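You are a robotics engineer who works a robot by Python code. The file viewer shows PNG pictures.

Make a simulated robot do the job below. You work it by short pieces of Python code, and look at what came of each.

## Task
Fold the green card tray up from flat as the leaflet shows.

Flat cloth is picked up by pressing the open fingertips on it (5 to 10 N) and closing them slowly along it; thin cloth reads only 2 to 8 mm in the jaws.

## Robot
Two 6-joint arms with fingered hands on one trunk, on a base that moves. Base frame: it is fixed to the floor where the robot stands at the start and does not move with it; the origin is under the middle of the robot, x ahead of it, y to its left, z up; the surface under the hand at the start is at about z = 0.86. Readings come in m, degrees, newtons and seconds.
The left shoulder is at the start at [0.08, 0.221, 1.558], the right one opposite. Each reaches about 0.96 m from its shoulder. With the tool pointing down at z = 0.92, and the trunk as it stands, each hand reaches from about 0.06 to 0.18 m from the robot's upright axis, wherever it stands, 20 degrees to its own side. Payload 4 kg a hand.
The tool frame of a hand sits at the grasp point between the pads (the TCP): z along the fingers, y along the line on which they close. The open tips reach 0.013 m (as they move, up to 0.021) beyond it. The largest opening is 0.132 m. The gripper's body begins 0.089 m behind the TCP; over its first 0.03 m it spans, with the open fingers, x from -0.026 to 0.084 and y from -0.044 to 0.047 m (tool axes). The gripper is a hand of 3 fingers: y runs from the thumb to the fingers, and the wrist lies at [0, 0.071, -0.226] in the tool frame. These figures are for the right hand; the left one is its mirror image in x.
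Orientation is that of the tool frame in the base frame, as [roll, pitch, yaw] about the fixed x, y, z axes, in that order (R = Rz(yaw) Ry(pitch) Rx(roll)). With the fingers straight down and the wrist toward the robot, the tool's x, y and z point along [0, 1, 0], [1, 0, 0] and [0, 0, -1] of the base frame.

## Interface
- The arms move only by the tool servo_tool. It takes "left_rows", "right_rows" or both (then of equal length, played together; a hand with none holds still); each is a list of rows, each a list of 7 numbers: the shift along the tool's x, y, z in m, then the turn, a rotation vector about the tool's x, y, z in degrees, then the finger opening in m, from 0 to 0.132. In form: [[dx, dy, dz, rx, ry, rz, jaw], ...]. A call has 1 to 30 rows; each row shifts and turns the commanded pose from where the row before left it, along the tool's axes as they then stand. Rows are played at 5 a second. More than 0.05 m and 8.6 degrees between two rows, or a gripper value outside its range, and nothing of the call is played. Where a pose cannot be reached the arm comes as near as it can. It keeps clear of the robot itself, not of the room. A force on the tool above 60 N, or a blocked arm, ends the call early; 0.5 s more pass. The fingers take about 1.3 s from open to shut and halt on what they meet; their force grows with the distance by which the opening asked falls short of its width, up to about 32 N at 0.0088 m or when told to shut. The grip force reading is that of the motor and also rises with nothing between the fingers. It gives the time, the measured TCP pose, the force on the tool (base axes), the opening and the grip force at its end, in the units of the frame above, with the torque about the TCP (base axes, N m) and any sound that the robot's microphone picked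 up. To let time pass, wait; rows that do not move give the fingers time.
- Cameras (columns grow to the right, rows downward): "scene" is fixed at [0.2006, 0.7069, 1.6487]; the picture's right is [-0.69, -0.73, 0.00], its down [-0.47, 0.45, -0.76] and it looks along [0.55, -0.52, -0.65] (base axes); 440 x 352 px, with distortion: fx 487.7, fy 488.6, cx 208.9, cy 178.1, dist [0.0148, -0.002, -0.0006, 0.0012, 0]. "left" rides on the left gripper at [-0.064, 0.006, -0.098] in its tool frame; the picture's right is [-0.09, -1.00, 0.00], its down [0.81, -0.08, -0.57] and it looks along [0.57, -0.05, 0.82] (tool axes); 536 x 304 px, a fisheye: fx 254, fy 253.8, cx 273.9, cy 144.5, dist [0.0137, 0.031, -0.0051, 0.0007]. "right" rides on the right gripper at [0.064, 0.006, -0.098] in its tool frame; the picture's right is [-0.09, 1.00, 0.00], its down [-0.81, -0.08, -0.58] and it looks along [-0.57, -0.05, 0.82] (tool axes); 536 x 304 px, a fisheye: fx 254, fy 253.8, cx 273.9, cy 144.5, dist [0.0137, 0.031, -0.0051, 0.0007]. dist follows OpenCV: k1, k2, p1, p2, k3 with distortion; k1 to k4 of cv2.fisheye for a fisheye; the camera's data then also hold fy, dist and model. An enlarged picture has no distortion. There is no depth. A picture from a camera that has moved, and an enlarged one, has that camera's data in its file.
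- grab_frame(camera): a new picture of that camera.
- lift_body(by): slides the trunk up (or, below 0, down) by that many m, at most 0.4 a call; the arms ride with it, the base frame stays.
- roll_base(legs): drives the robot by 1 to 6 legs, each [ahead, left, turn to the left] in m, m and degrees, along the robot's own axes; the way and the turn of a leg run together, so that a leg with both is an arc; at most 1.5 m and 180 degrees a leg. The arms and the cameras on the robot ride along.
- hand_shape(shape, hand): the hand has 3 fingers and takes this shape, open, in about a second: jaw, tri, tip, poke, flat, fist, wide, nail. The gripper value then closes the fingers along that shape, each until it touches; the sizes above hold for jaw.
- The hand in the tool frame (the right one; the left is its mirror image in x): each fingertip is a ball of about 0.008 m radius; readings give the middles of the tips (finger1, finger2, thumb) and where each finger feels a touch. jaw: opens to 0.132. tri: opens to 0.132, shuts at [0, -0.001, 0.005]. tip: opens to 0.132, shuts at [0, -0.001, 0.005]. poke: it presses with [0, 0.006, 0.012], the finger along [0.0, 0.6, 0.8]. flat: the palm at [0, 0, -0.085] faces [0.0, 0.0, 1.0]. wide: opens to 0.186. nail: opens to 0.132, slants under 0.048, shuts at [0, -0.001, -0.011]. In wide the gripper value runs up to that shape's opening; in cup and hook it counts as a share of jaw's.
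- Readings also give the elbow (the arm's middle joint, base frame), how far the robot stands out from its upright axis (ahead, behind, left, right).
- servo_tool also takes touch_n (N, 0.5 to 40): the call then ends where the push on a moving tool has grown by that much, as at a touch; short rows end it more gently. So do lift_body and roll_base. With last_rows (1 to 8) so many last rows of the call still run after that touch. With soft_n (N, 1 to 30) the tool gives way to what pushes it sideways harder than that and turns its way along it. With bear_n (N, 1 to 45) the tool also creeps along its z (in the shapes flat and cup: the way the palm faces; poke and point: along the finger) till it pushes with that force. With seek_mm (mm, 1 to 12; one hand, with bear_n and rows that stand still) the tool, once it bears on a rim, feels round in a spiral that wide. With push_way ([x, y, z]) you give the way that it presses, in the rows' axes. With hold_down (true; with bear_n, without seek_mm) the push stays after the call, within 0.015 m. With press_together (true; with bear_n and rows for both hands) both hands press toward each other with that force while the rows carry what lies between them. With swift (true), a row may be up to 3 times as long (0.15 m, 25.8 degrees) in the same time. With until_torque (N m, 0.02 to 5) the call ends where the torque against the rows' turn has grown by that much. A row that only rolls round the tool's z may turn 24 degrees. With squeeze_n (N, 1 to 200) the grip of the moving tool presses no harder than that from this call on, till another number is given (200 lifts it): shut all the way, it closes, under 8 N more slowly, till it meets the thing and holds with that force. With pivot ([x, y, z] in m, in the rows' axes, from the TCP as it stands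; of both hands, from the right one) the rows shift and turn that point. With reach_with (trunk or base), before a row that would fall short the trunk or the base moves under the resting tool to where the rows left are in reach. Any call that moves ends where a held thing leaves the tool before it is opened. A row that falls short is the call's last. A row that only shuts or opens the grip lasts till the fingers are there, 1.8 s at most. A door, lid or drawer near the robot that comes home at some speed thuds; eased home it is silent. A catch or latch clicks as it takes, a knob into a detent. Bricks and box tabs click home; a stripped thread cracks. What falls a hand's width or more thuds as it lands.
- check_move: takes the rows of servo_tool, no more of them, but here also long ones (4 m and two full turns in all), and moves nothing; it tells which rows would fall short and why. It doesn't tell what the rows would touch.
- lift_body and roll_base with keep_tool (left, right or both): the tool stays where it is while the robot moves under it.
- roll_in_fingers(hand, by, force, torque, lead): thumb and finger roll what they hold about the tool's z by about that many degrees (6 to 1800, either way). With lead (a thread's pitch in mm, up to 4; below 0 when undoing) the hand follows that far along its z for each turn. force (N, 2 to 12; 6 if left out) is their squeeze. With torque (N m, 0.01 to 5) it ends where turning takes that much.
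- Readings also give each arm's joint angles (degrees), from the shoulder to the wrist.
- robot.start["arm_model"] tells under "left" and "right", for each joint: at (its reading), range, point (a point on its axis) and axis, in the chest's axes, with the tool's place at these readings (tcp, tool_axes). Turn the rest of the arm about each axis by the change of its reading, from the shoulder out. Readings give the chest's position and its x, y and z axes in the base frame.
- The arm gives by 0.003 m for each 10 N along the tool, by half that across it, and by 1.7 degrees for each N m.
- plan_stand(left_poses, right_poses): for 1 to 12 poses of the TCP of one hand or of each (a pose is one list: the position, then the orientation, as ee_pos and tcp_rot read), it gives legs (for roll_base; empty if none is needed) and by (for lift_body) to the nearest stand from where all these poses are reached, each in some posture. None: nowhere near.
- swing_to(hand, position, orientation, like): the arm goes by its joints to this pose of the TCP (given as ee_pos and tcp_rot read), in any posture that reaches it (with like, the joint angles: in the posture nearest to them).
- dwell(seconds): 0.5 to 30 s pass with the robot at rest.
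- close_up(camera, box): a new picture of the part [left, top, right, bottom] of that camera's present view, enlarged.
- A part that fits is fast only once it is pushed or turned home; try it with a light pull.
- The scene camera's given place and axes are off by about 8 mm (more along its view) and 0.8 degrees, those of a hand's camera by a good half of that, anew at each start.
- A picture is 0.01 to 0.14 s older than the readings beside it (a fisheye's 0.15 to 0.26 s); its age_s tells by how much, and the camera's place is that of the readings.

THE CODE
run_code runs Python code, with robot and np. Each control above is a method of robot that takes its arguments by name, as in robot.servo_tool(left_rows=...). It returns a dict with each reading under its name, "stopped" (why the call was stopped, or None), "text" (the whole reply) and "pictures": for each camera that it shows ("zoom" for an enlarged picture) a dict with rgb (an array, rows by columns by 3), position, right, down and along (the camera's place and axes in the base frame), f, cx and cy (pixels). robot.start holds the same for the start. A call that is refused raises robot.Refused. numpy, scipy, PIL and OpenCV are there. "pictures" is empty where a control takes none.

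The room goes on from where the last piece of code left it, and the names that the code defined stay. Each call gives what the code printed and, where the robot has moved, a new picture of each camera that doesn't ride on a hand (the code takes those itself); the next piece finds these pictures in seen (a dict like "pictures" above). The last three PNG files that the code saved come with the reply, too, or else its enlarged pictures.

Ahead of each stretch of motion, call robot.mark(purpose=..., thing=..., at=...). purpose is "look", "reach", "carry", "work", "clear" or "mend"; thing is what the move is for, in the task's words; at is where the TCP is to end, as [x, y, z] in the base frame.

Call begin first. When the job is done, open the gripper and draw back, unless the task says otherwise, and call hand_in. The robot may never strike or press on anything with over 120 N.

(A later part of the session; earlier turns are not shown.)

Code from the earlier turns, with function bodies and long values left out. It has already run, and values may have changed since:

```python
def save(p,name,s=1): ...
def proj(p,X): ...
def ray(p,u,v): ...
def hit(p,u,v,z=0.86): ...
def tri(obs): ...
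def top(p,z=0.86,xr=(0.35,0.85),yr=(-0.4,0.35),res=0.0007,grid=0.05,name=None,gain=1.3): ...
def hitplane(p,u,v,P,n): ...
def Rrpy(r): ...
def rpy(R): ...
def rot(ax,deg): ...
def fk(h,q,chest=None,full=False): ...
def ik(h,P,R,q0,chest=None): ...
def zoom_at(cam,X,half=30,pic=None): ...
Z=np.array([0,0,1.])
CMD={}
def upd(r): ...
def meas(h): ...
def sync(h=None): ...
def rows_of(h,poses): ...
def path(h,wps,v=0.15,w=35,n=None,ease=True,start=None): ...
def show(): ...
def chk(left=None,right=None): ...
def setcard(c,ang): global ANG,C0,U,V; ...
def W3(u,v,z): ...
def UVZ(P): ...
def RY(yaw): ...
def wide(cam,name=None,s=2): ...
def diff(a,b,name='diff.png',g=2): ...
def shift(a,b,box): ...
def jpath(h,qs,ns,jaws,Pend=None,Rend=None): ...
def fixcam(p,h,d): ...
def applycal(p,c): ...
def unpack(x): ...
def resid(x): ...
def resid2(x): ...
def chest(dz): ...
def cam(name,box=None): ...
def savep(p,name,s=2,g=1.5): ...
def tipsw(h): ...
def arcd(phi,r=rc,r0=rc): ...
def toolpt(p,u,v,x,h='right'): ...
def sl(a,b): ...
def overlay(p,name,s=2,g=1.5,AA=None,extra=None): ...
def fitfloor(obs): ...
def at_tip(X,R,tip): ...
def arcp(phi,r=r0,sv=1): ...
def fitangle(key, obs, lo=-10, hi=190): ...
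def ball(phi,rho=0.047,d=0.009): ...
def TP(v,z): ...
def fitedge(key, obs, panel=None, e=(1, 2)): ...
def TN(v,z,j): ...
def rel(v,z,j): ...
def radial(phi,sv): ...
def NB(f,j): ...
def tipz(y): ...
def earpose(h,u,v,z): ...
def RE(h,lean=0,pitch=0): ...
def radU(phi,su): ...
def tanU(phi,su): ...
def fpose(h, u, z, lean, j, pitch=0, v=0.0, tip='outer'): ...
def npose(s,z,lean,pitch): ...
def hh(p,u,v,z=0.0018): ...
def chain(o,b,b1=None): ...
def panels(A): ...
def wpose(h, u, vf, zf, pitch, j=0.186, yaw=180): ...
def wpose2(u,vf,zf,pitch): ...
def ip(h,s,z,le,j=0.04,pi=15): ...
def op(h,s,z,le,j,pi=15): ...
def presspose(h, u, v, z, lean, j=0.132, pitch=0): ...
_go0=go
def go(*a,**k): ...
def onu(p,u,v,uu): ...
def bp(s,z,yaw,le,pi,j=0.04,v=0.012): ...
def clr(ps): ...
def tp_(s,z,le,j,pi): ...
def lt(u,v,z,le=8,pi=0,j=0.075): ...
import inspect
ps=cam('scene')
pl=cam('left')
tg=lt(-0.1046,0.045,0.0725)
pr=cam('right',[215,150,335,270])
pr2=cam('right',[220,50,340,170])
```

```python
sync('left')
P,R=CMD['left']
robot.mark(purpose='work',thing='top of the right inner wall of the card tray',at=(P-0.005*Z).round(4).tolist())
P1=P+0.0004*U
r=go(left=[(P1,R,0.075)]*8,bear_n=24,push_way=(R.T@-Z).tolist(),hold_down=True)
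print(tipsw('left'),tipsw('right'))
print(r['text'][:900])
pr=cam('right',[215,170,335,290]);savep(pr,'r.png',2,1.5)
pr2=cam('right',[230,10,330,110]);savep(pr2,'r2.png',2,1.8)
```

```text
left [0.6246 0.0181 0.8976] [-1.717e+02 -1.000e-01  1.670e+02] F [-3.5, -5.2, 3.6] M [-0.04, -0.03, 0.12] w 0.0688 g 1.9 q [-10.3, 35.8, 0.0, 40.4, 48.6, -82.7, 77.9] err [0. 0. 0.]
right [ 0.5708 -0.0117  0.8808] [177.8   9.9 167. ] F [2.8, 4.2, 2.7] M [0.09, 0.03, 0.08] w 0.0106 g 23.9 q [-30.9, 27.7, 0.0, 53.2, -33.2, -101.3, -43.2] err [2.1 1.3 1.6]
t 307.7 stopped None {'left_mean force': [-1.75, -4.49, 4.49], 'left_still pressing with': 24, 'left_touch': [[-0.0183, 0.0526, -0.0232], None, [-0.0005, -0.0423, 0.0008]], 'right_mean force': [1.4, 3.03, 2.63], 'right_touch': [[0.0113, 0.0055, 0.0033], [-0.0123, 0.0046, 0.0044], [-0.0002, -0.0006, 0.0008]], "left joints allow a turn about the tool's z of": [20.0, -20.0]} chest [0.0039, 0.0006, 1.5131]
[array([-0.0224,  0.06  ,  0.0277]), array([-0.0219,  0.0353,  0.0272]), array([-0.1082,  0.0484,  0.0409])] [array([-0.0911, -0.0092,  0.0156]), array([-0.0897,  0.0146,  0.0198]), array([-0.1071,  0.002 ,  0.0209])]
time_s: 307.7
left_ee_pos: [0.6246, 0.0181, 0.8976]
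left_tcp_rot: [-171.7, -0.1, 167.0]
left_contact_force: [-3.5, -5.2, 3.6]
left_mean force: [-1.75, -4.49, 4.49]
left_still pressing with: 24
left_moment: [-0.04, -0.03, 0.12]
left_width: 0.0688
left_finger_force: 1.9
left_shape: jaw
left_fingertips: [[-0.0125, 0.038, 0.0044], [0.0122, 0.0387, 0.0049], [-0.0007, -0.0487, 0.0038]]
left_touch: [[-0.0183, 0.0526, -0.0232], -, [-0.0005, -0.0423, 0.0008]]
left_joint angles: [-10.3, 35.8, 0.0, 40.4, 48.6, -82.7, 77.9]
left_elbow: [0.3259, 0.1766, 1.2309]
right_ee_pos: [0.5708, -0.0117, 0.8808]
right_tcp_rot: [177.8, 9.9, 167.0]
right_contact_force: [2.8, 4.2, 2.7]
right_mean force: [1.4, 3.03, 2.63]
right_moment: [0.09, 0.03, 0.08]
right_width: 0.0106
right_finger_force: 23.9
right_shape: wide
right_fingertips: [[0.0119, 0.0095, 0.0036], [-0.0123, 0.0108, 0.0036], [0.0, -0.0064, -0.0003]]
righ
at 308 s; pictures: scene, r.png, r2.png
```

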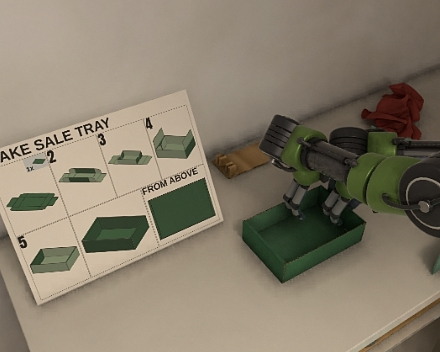

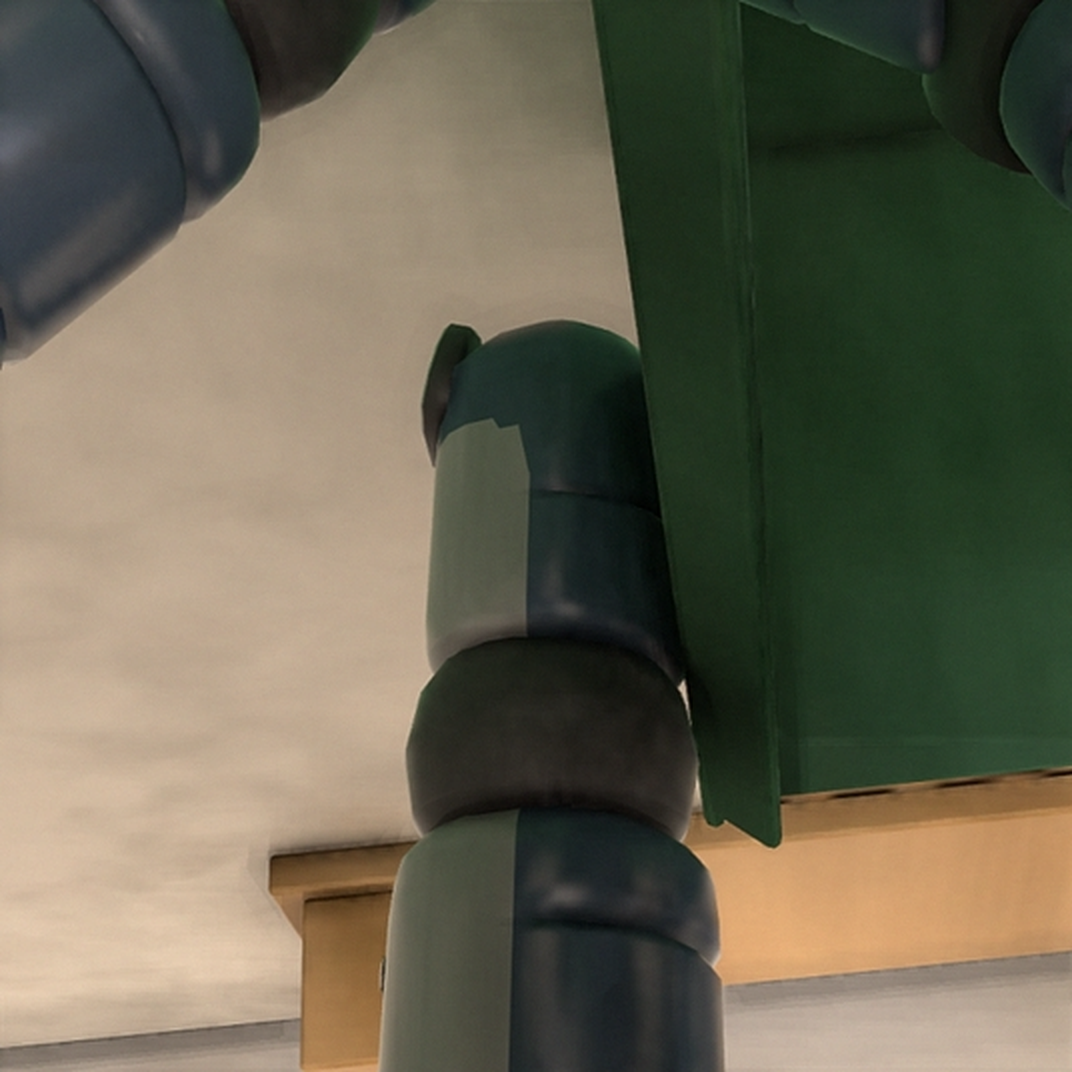

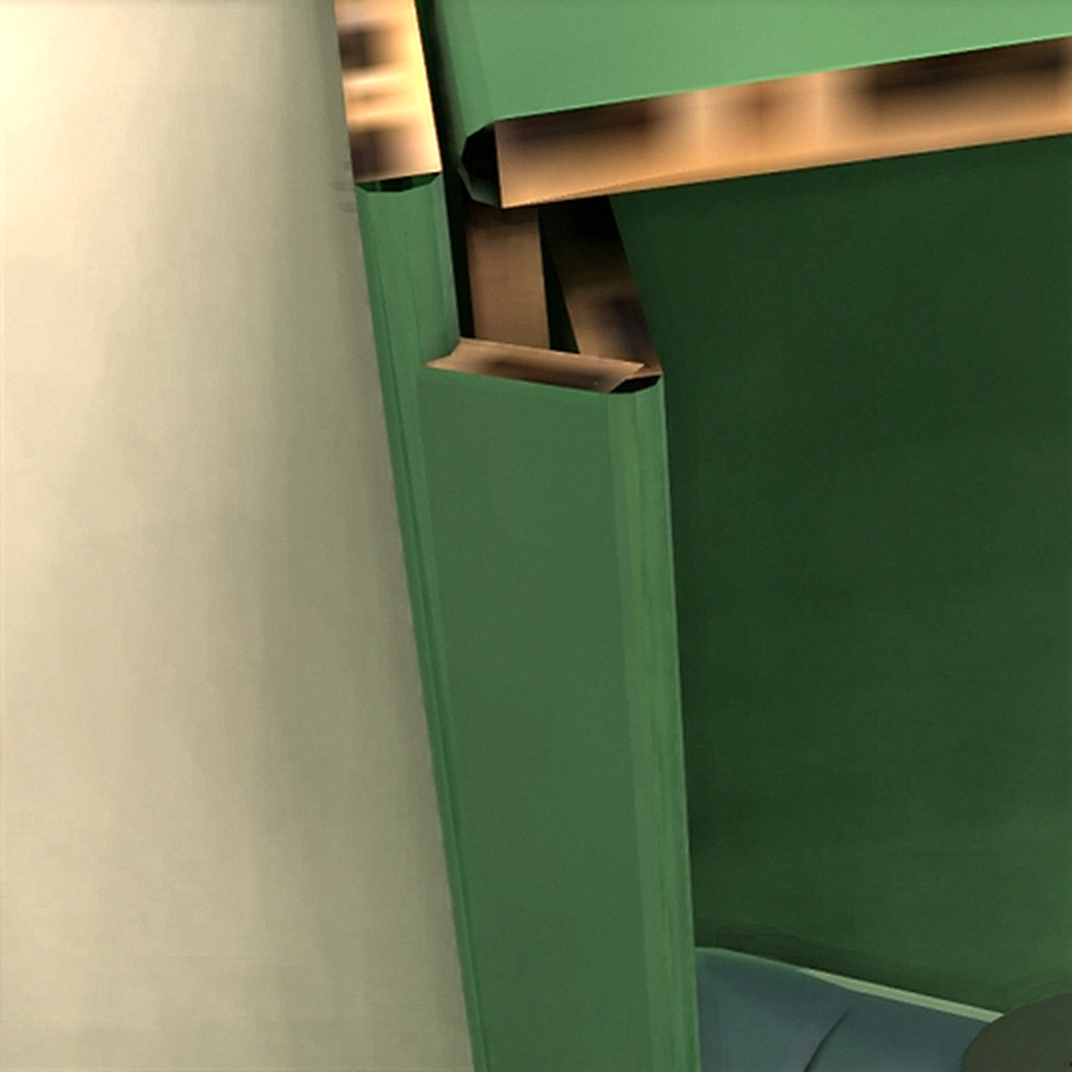

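```python
P,R=CMD['left']
Pa=P+0.012*Z-0.002*U-0.003*V
Pb=P+0.040*Z-0.000*U-0.004*V
robot.mark(purpose='mend',thing='top of the right inner wall of the card tray',at=Pb.round(4).tolist())
r=go(left=path('left',[(Pa,R,0.075),(Pb,R,0.075)],v=0.05))
print(tipsw('left'),tipsw('right'))
pr=cam('right',[215,190,335,304]);savep(pr,'r.png',2,1.5)
pr2=cam('right',[230,10,330,110]);savep(pr2,'r2.png',2,1.8)
```

```text
left [0.6188 0.0225 0.9362] [-1.718e+02 -1.000e-01  1.666e+02] F [0.4, 0.3, -0.4] M [0.01, 0.01, -0.01] w 0.0739 g 0.0 q [-10.1, 32.0, 0.0, 53.8, 48.1, -89.6, 84.6] err [-1.9  3.5 -1.4]
right [ 0.5696 -0.0131  0.8799] [177.9  10.  167. ] F [-0.5, 1.0, 3.2] M [0.11, 0.0, 0.06] w 0.0106 g 24.3 q [-30.9, 27.5, 0.0, 53.5, -33.3, -101.5, -43.3] err [ 0.9 -0.1  0.7]
t 309.7 stopped None {'right_touch': [[0.0112, 0.0049, 0.0045], [-0.0122, 0.0045, 0.0041], [0.0001, -0.0007, 0.0009]], "left joints allow a turn about the tool's z of": [30.0, -20.0]} chest [0.0044, 0.001, 1.5131]
[array([-0.0125,  0.0533,  0.0645]), array([-0.012 ,  0.0302,  0.0658]), array([-0.102 ,  0.0402,  0.079 ])] [array([-0.0927, -0.0101,  0.0146]), array([-0.0914,  0.0138,  0.0189]), array([-0.1087,  0.0011,  0.02  ])]
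at 310 s; pictures: scene, r.png, r2.png
```

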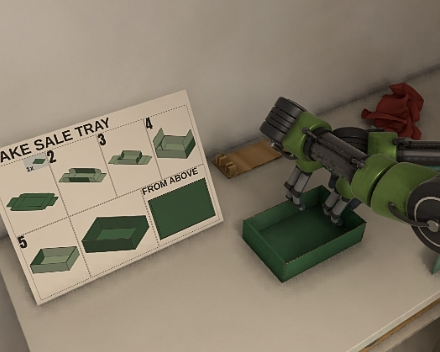

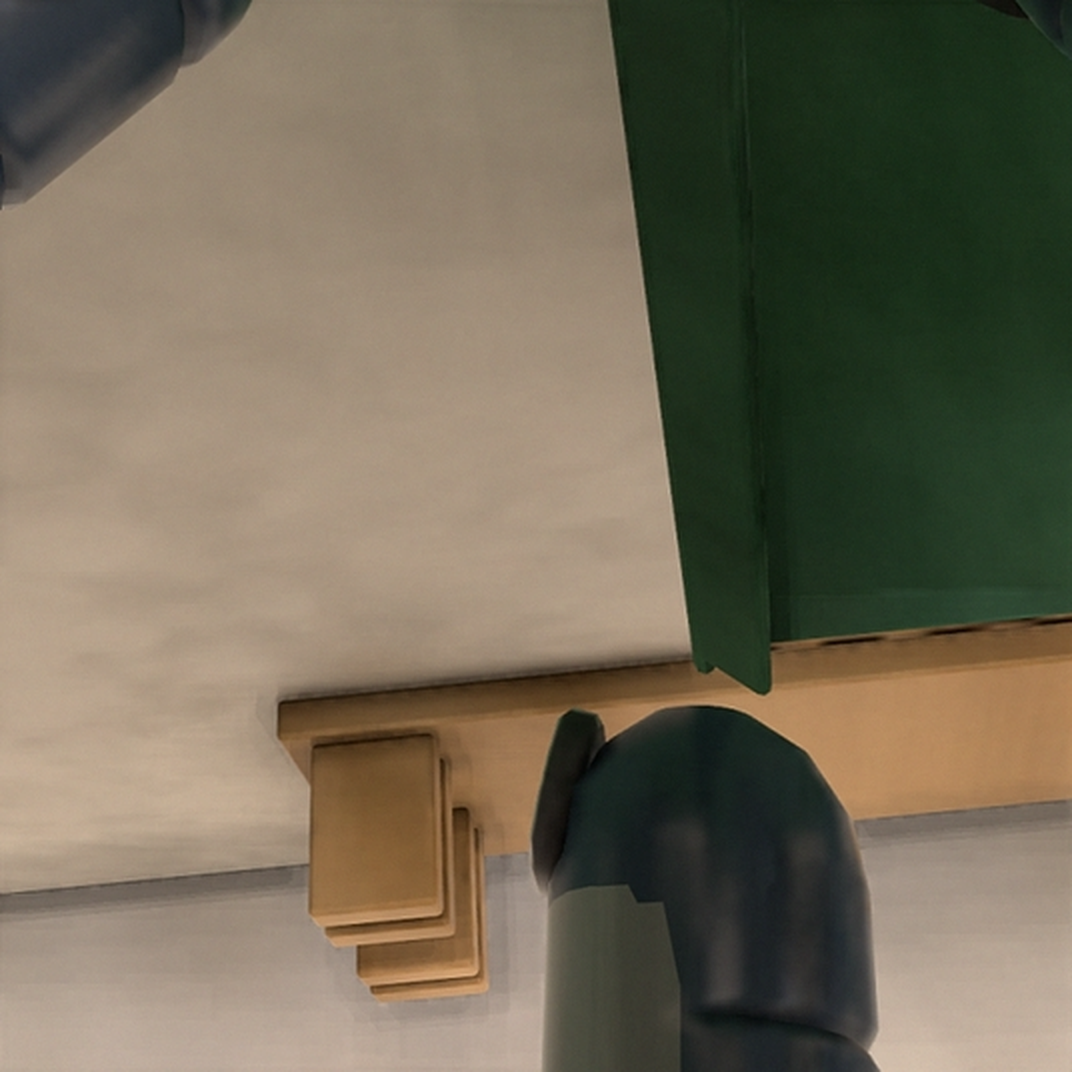

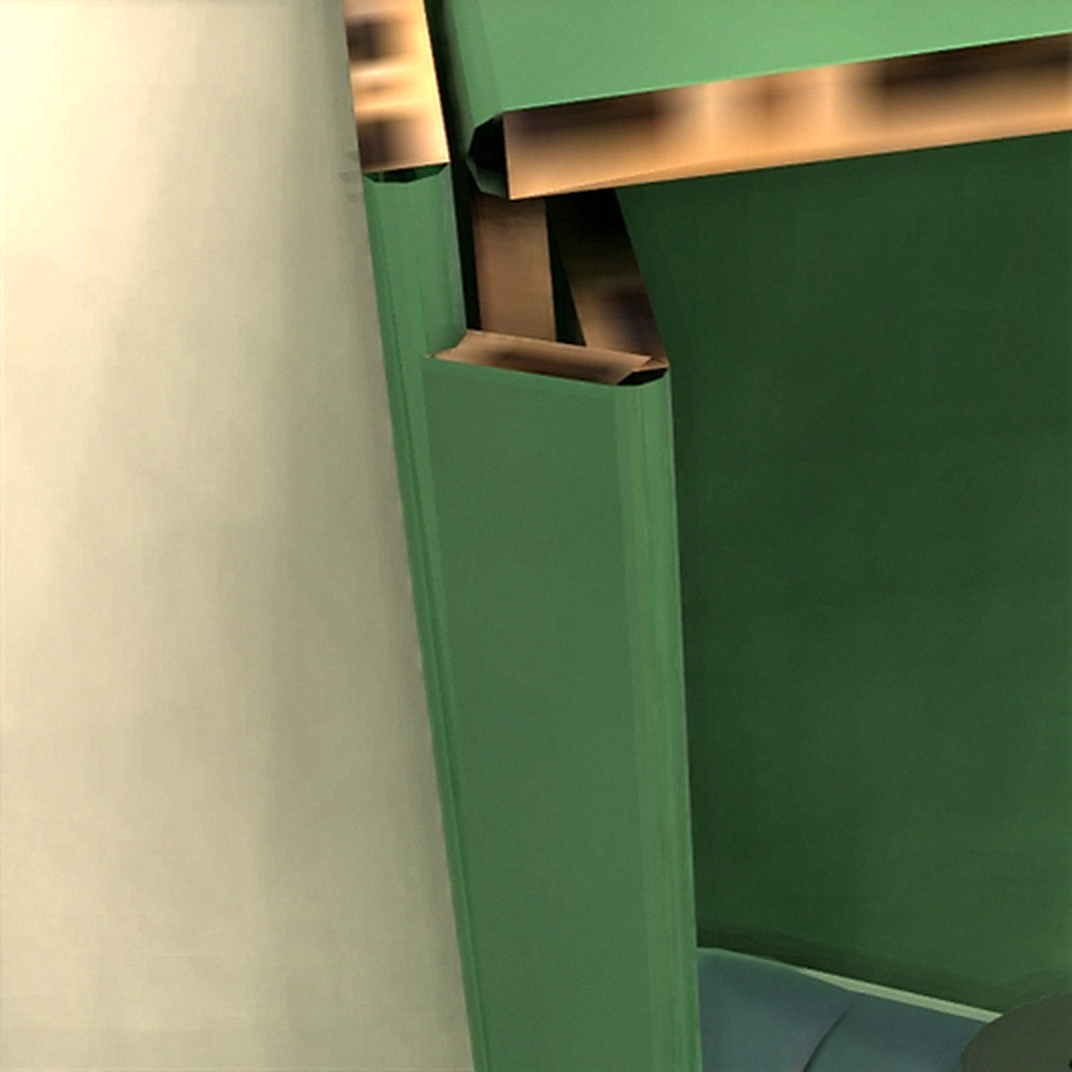

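```python
def ray2(p,x,y):
    x=(x+.5)/2-.5;y=(y+.5)/2-.5
    d=np.array(p['along'])+np.array(p['right'])*(x-p['cx'])/p['f']+np.array(p['down'])*(y-p['cy'])/p['f']
    return np.array(p['position']),d/np.linalg.norm(d)
o,d=ray2(pr,712,869)
for vv in (0.036,0.040,0.044):
    t=(vv-UVZ(o)[1])/(d@V);print('ball',UVZ(o+t*d).round(4),t, 2*0.008/t*pr['f']*2)
print('cam',UVZ(o))
for (x,y) in ((764,690),(762,500),(752,250),(742,20)):
    print('ridge',[hh(pr,x,y,z) for z in (0.060,0.062)])
for (x,y) in ((693,665),(672,500),(640,250),(610,10)):
    print('outer',[hh(pr,x,y,z) for z in (0.058,)])
```

```text
ball [-0.1027  0.036   0.0804] 0.12290097526655515 253.1078368786969
ball [-0.1026  0.04    0.0795] 0.1270003205824224 244.93796438735467
ball [-0.1026  0.044   0.0786] 0.1310996658982896 237.2790181184271
cam [-0.10448325 -0.08392254  0.10722475]
ridge [array([-0.0968,  0.0764,  0.06  ]), array([-0.0971,  0.0696,  0.062 ])]
ridge [array([-0.0971,  0.0398,  0.06  ]), array([-0.0974,  0.0346,  0.062 ])]
ridge [array([-0.0978,  0.0076,  0.06  ]), array([-0.0981,  0.0037,  0.062 ])]
ridge [array([-0.0983, -0.0129,  0.06  ]), array([-0.0985, -0.0159,  0.062 ])]
outer [array([-0.1019,  0.0759,  0.058 ])]
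outer [array([-0.1026,  0.0438,  0.058 ])]
outer [array([-0.1034,  0.0104,  0.058 ])]
outer [array([-0.1038, -0.0117,  0.058 ])]
at 310 s; pictures: none, as the robot has not moved
```

```python
sync('left')
P,R=CMD['left']
tb=tipsw('left')[2]
P1=P+(-0.0985-tb[0])*U+(0.042-tb[1])*V+(0.0728-tb[2])*Z
robot.mark(purpose='mend',thing='top of the right inner wall of the card tray',at=P1.round(4).tolist())
L=path('left',[(P1,R,0.075)],n=3)+[(P1,R,0.075)]
r=go(left=L,right=[(CMD['right'][0],CMD['right'][1],0.0)]*4,squeeze_n=14)
print(tipsw('left'),tipsw('right'))
pr=cam('right',[215,190,335,304]);savep(pr,'r.png',2,1.5)
```

```text
left [0.6217 0.0248 0.9298] [-1.717e+02 -1.000e-01  1.666e+02] F [0.5, 0.1, 0.4] M [-0.01, 0.04, 0.02] w 0.0739 g 0.1 q [-9.8, 32.9, 0.0, 51.2, 48.1, -88.7, 83.1] err [ 0.4 -0.7 -0.2]
right [ 0.5695 -0.0131  0.8802] [178.   10.1 166.9] F [0.5, 0.3, 5.2] M [0.05, -0.03, 0.04] w 0.0099 g 15.3 q [-30.9, 27.5, 0.0, 53.5, -33.3, -101.6, -43.3] err [ 0.8 -0.1  1. ]
t 310.6 stopped None {'right_touch': [[0.0106, 0.0055, 0.0041], [-0.0125, 0.0051, 0.004], [0.0003, -0.0012, 0.0011]], "left joints allow a turn about the tool's z of": [40.0, -20.0], "right joints allow a turn about the tool's z of": [10.0, -120.0]} chest [0.0043, 0.001, 1.5131]
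[array([-0.0097,  0.0556,  0.058 ]), array([-0.0091,  0.0325,  0.0593]), array([-0.0991,  0.0425,  0.0727])] [array([-0.0927, -0.0101,  0.0149]), array([-0.0914,  0.0137,  0.0192]), array([-0.1104,  0.0008,  0.0185])]
at 311 s; pictures: scene, r.png
```

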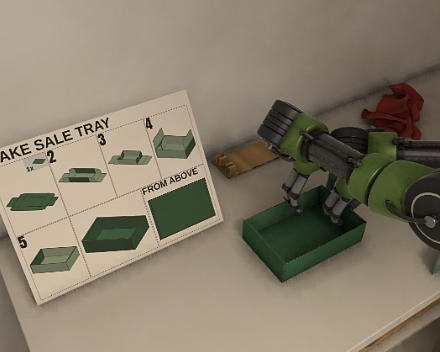

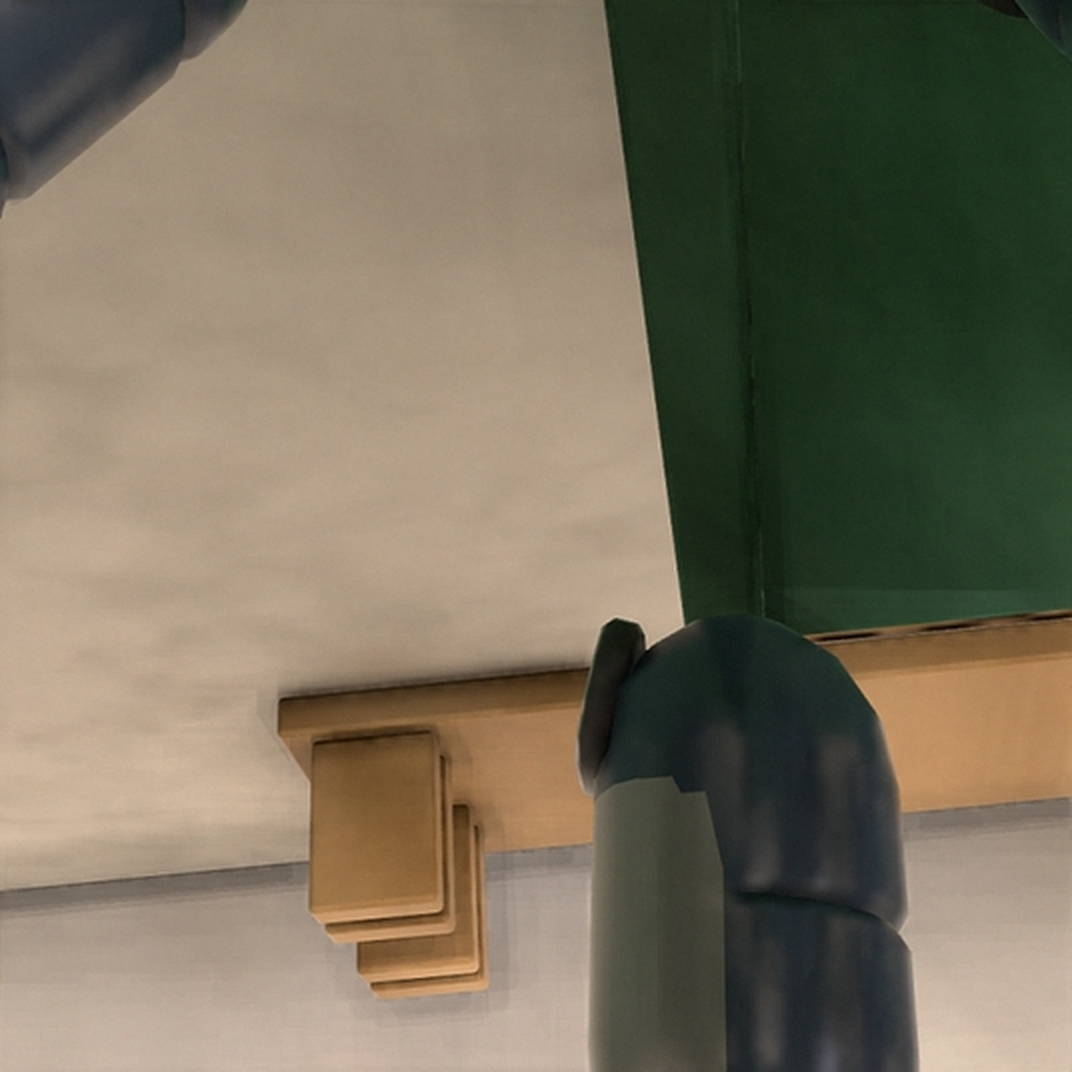

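```python
P,R=CMD['left']
P1=P-0.0085*Z
robot.mark(purpose='work',thing='top of the right inner wall of the card tray',at=P1.round(4).tolist())
r=go(left=path('left',[(P1,R,0.075)],n=5,ease=False)+[(P1,R,0.075)]*2)
print(tipsw('left'),tipsw('right'))
pr=cam('right',[215,190,335,304]);savep(pr,'r.png',2,1.5)
pr2=cam('right',[230,10,330,110]);savep(pr2,'r2.png',2,1.8)
```

```text
left [0.6219 0.0235 0.9237] [-171.2    0.   166.6] F [-0.6, 0.3, 4.9] M [-0.28, 0.06, -0.03] w 0.0776 g 0.2 q [-9.6, 33.4, 0.0, 49.0, 48.6, -87.7, 81.7] err [ 0.6 -2.   2.2]
right [ 0.5694 -0.0132  0.8802] [178.   10.1 166.9] F [0.1, 1.1, 3.8] M [0.04, 0.01, 0.06] w 0.01 g 14.0 q [-30.9, 27.6, 0.0, 53.2, -33.3, -101.5, -43.2] err [ 0.7 -0.2  1. ]
t 312.2 stopped None {'left_mean force': [-0.1, 0.1, 6.58], 'left_touch': [None, None, [-0.0002, -0.0442, 0.009]], 'right_mean force': [1.57, 1.52, 4.18], 'right_touch': [[0.0111, 0.0042, 0.0033], [-0.0113, 0.0053, 0.0041], [-0.0003, -0.0009, 0.0008]], "left joints allow a turn about the tool's z of": [30.0, -20.0]} chest [0.003, -0.0005, 1.512]
[array([-0.011 ,  0.0561,  0.0515]), array([-0.0104,  0.033 ,  0.0528]), array([-0.1037,  0.043 ,  0.0672])] [array([-0.0924, -0.0105,  0.0138]), array([-0.0915,  0.0136,  0.0192]), array([-0.1105,  0.0008,  0.0185])]
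at 312 s; pictures: scene, r.png, r2.png
```

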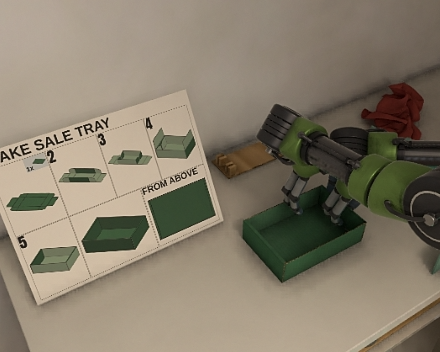

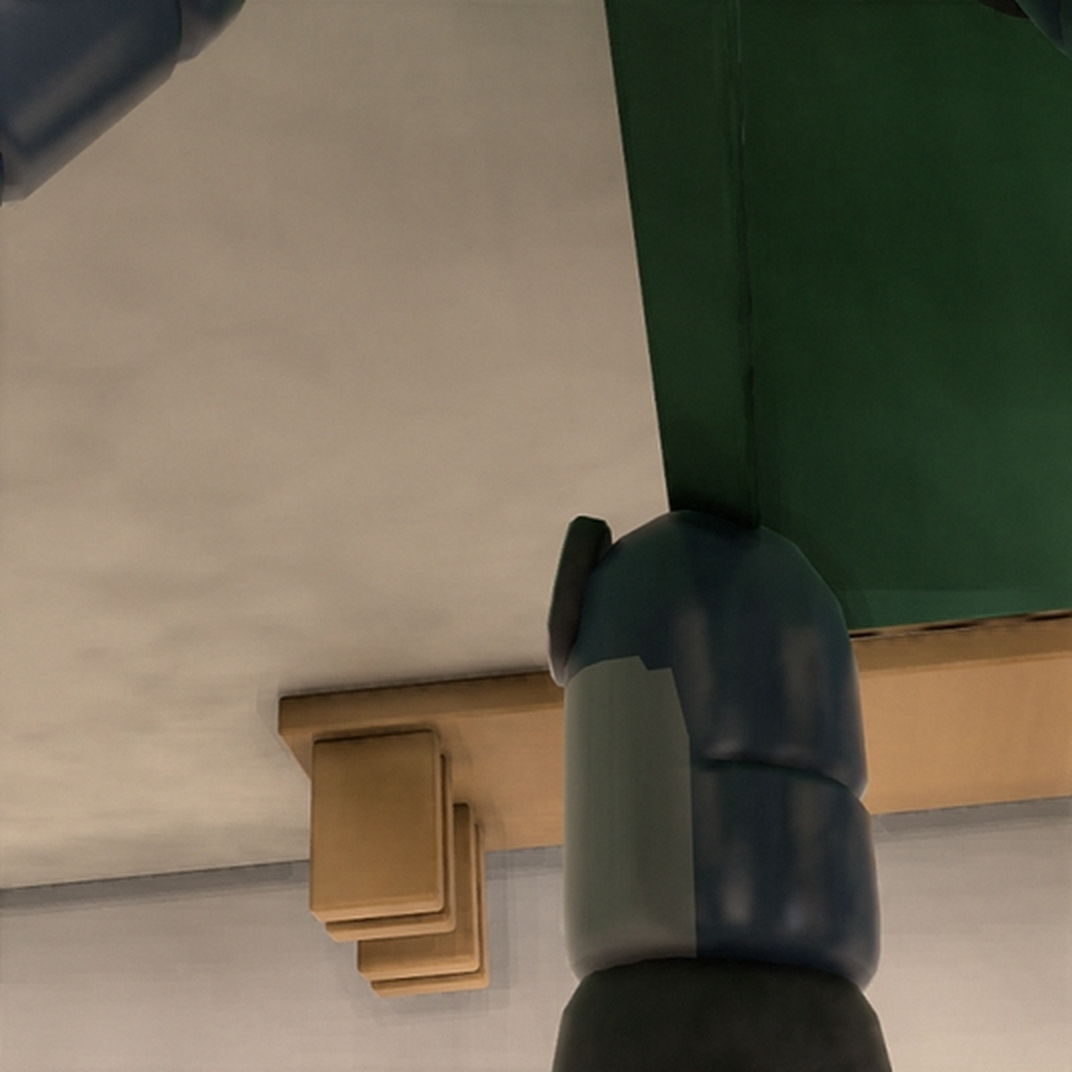

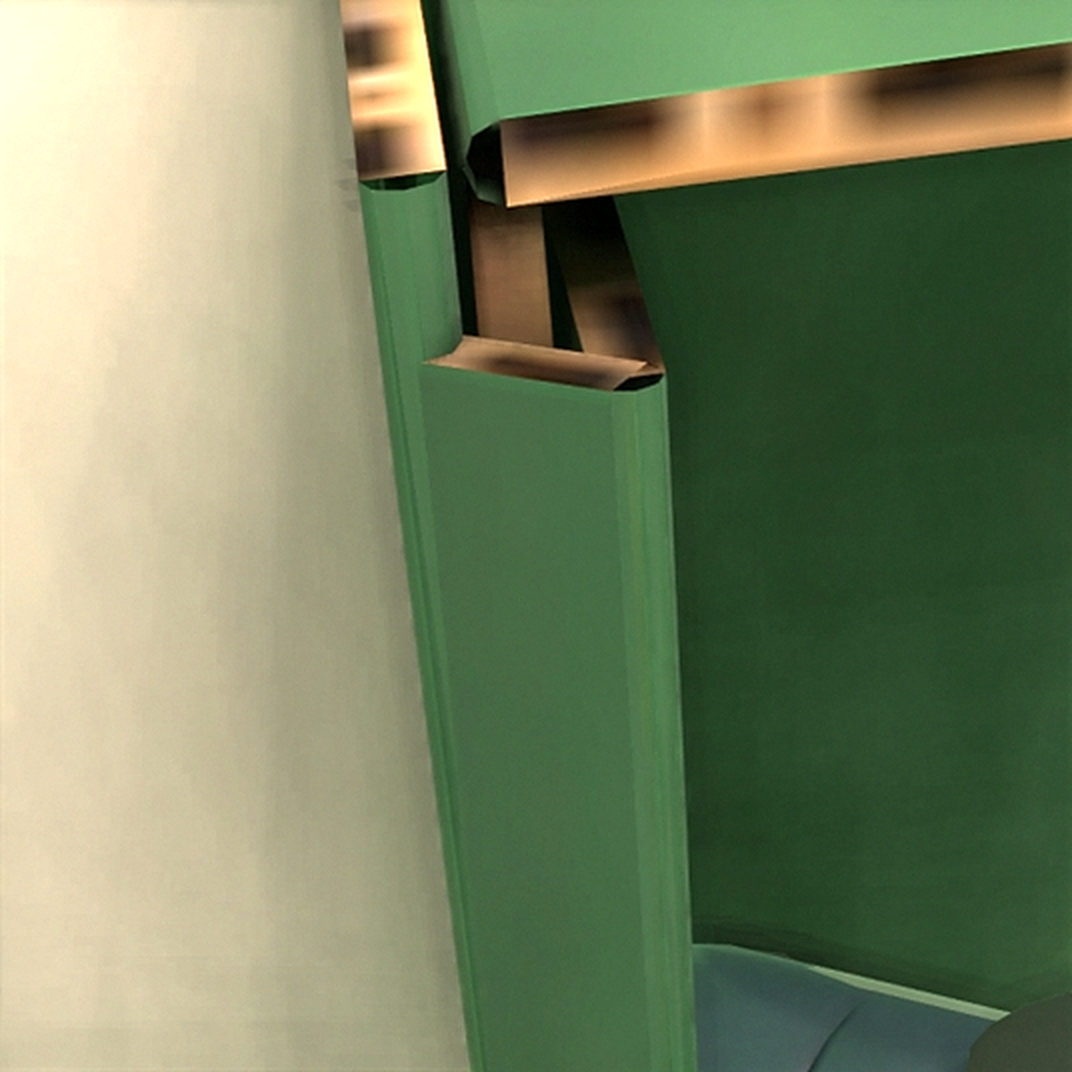

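```python
P,R=CMD['left']
Pa=P+0.0065*Z+0.001*U
Pb=P+0.0080*Z+0.0040*U
robot.mark(purpose='mend',thing='top of the right inner wall of the card tray',at=Pb.round(4).tolist())
r=go(left=[((P+Pa)/2,R,0.075),(Pa,R,0.075),(Pb,R,0.075),(Pb,R,0.075)])
print(tipsw('left'),tipsw('right'))
pr=cam('right',[215,190,335,304]);savep(pr,'r.png',2,1.5)
```

```text
left [0.6215 0.0295 0.9286] [-171.8   -0.2  166.5] F [0.8, -0.3, 0.0] M [-0.03, 0.01, -0.01] w 0.0742 g 0.0 q [-9.4, 32.8, 0.0, 51.1, 48.0, -88.8, 82.7] err [-0.8  0.1 -0.9]
right [ 0.5695 -0.0131  0.8802] [178.   10.1 166.9] F [-0.1, 1.3, 5.2] M [0.04, -0.01, 0.04] w 0.01 g 14.2 q [-30.9, 27.5, 0.0, 53.4, -33.3, -101.6, -43.3] err [ 0.8 -0.1  1. ]
t 313.5 stopped None {'right_touch': [[0.0114, 0.005, 0.0037], [-0.0122, 0.0049, 0.0046], [0.0004, -0.0005, 0.0014]], "left joints allow a turn about the tool's z of": [40.0, -30.0]} chest [0.0039, 0.0001, 1.5131]
[array([-0.0051,  0.0544,  0.0569]), array([-0.0045,  0.0313,  0.0582]), array([-0.0947,  0.0411,  0.071 ])] [array([-0.0923, -0.0104,  0.0138]), array([-0.0914,  0.0137,  0.0192]), array([-0.1104,  0.0008,  0.0185])]
at 313 s; pictures: scene, r.png
```

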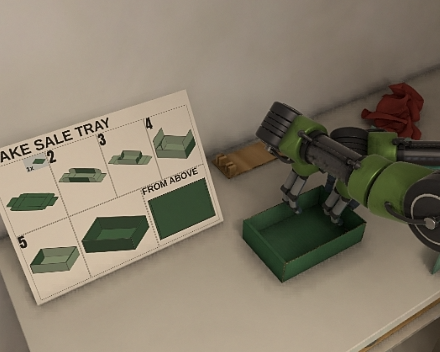

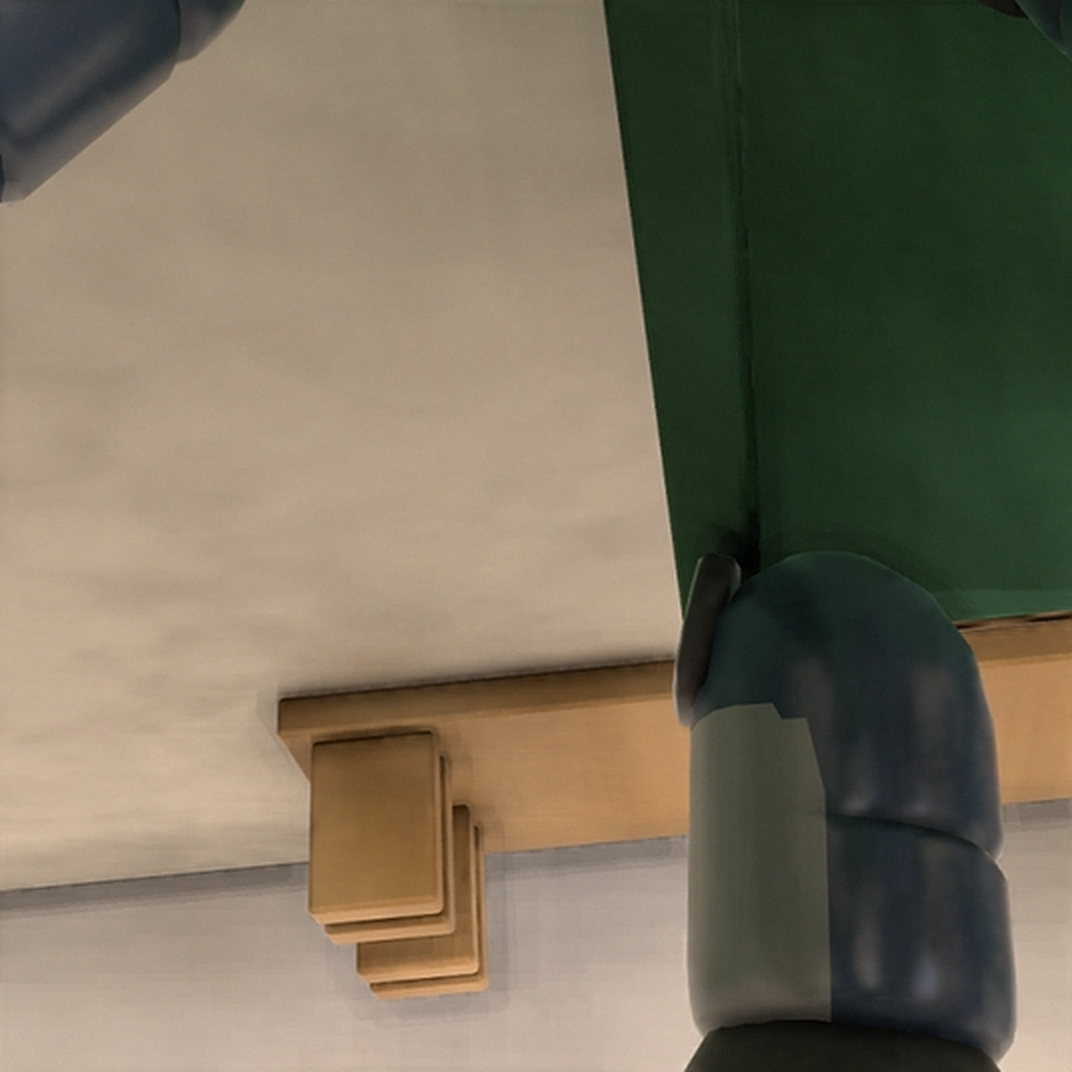

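```python
P,R=CMD['left']
P1=P-0.0095*Z
robot.mark(purpose='work',thing='top of the right inner wall of the card tray',at=P1.round(4).tolist())
r=go(left=path('left',[(P1,R,0.075)],n=5,ease=False)+[(P1,R,0.075)]*2)
print(tipsw('left'),tipsw('right'))
pr=cam('right',[215,190,335,304]);savep(pr,'r.png',2,1.5)
pr2=cam('right',[230,10,330,110]);savep(pr2,'r2.png',2,1.8)
```

```text
left [0.6229 0.0293 0.926 ] [-1.708e+02  1.000e-01  1.664e+02] F [-1.7, 1.5, 12.1] M [-0.58, 0.13, -0.04] w 0.0763 g 0.1 q [-8.9, 33.6, 0.0, 48.7, 49.1, -88.3, 81.0] err [ 0.6 -0.1  6. ]
right [ 0.5693 -0.0133  0.8801] [178.   10.2 166.9] F [1.7, 0.7, 3.5] M [0.03, -0.01, 0.02] w 0.01 g 14.3 q [-30.9, 27.7, 0.0, 53.1, -33.3, -101.4, -43.2] err [ 0.6 -0.3  0.9]
t 315.4 stopped None {'left_mean force': [-1.61, 1.26, 11.36], 'left_touch': [None, None, [0.0002, -0.0492, 0.0121]], 'right_mean force': [1.37, 0.48, 3.67], 'right_touch': [[0.0112, 0.0048, 0.0039], [-0.0119, 0.0051, 0.0042], [0.0001, -0.0009, 0.0012]], "left joints allow a turn about the tool's z of": [30.0, -30.0]} chest [0.0035, 0.0012, 1.5138]
[array([-0.0052,  0.0559,  0.0536]), array([-0.0045,  0.0328,  0.0548]), array([-0.0966,  0.043 ,  0.0696])] [array([-0.0925, -0.0106,  0.0137]), array([-0.0917,  0.0135,  0.0191]), array([-0.1106,  0.0007,  0.0184])]
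at 315 s; pictures: scene, r.png, r2.png
```

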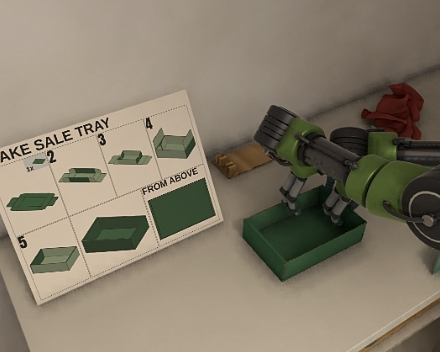

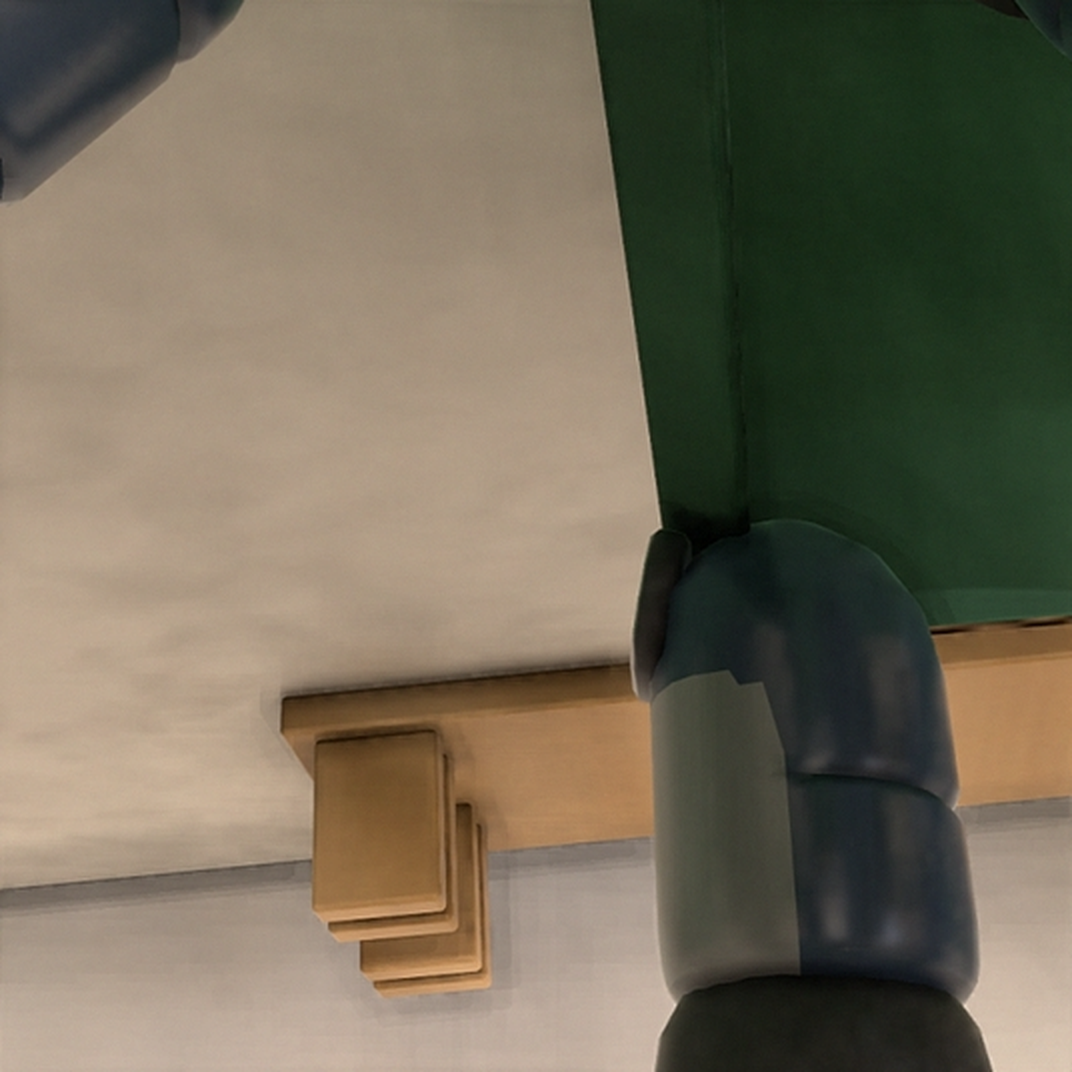

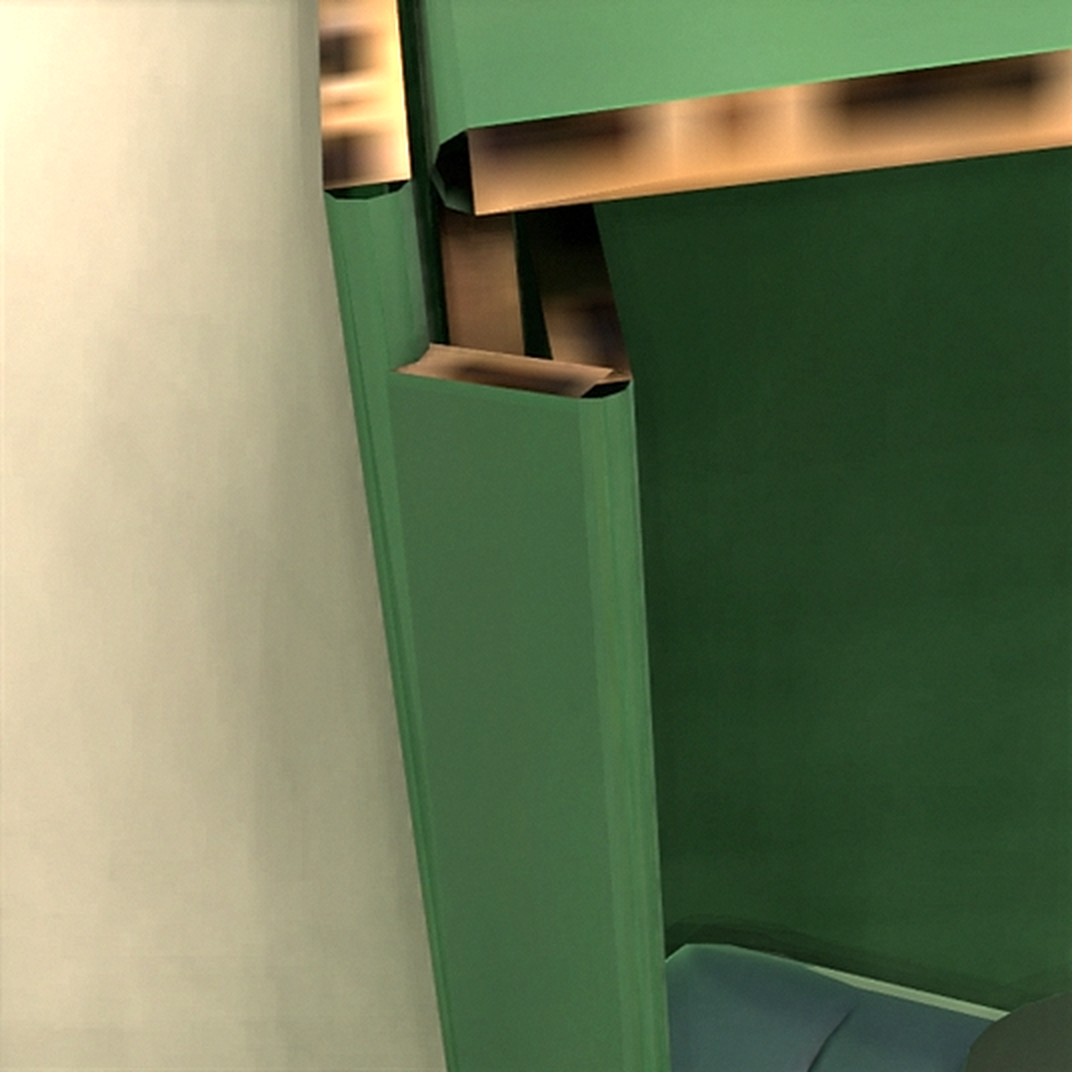

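```python
P,R=CMD['left']
P1=P-0.0075*Z+0.0012*U
robot.mark(purpose='work',thing='top of the right inner wall of the card tray',at=P1.round(4).tolist())
r=go(left=path('left',[(P1,R,0.075)],n=5,ease=False)+[(P1,R,0.075)]*2)
print(tipsw('left'),tipsw('right'))
pr=cam('right',[215,190,335,304]);savep(pr,'r.png',2,1.5)
pr2=cam('right',[230,10,330,110]);savep(pr2,'r2.png',2,1.8)
```

```text
left [0.6249 0.0302 0.9232] [-169.5    0.3  166.2] F [-3.6, 1.1, 23.5] M [-1.23, 0.35, -0.16] w 0.0771 g 0.1 q [-8.4, 34.5, 0.0, 46.0, 50.3, -88.0, 79.1] err [ 2.4 -0.4 10.7]
right [ 0.5693 -0.0142  0.8796] [178.   10.2 166.8] F [3.2, 1.0, 1.7] M [0.02, 0.03, 0.04] w 0.0101 g 14.4 q [-30.8, 27.8, 0.0, 52.6, -33.3, -101.2, -43.1] err [ 0.6 -1.2  0.4]
t 317.4 stopped None {'left_mean force': [-3.63, 1.4, 22.1], 'left_touch': [None, None, [0.0026, -0.0527, 0.0114]], 'right_mean force': [3.0, -0.18, 2.11], 'right_touch': [[0.0108, 0.0045, 0.0047], [-0.0115, 0.0058, 0.0041], [-0.0003, -0.0025, 0.0016]], "left joints allow a turn about the tool's z of": [30.0, -30.0]} chest [-0.0009, 0.0015, 1.5126]
[array([-0.0042,  0.0579,  0.0498]), array([-0.0034,  0.0348,  0.0509]), array([-0.0963,  0.044 ,  0.0679])] [array([-0.0924, -0.0096,  0.0126]), array([-0.0926,  0.0138,  0.0186]), array([-0.1115,  0.0009,  0.0179])]
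at 317 s; pictures: scene, r.png, r2.png
```

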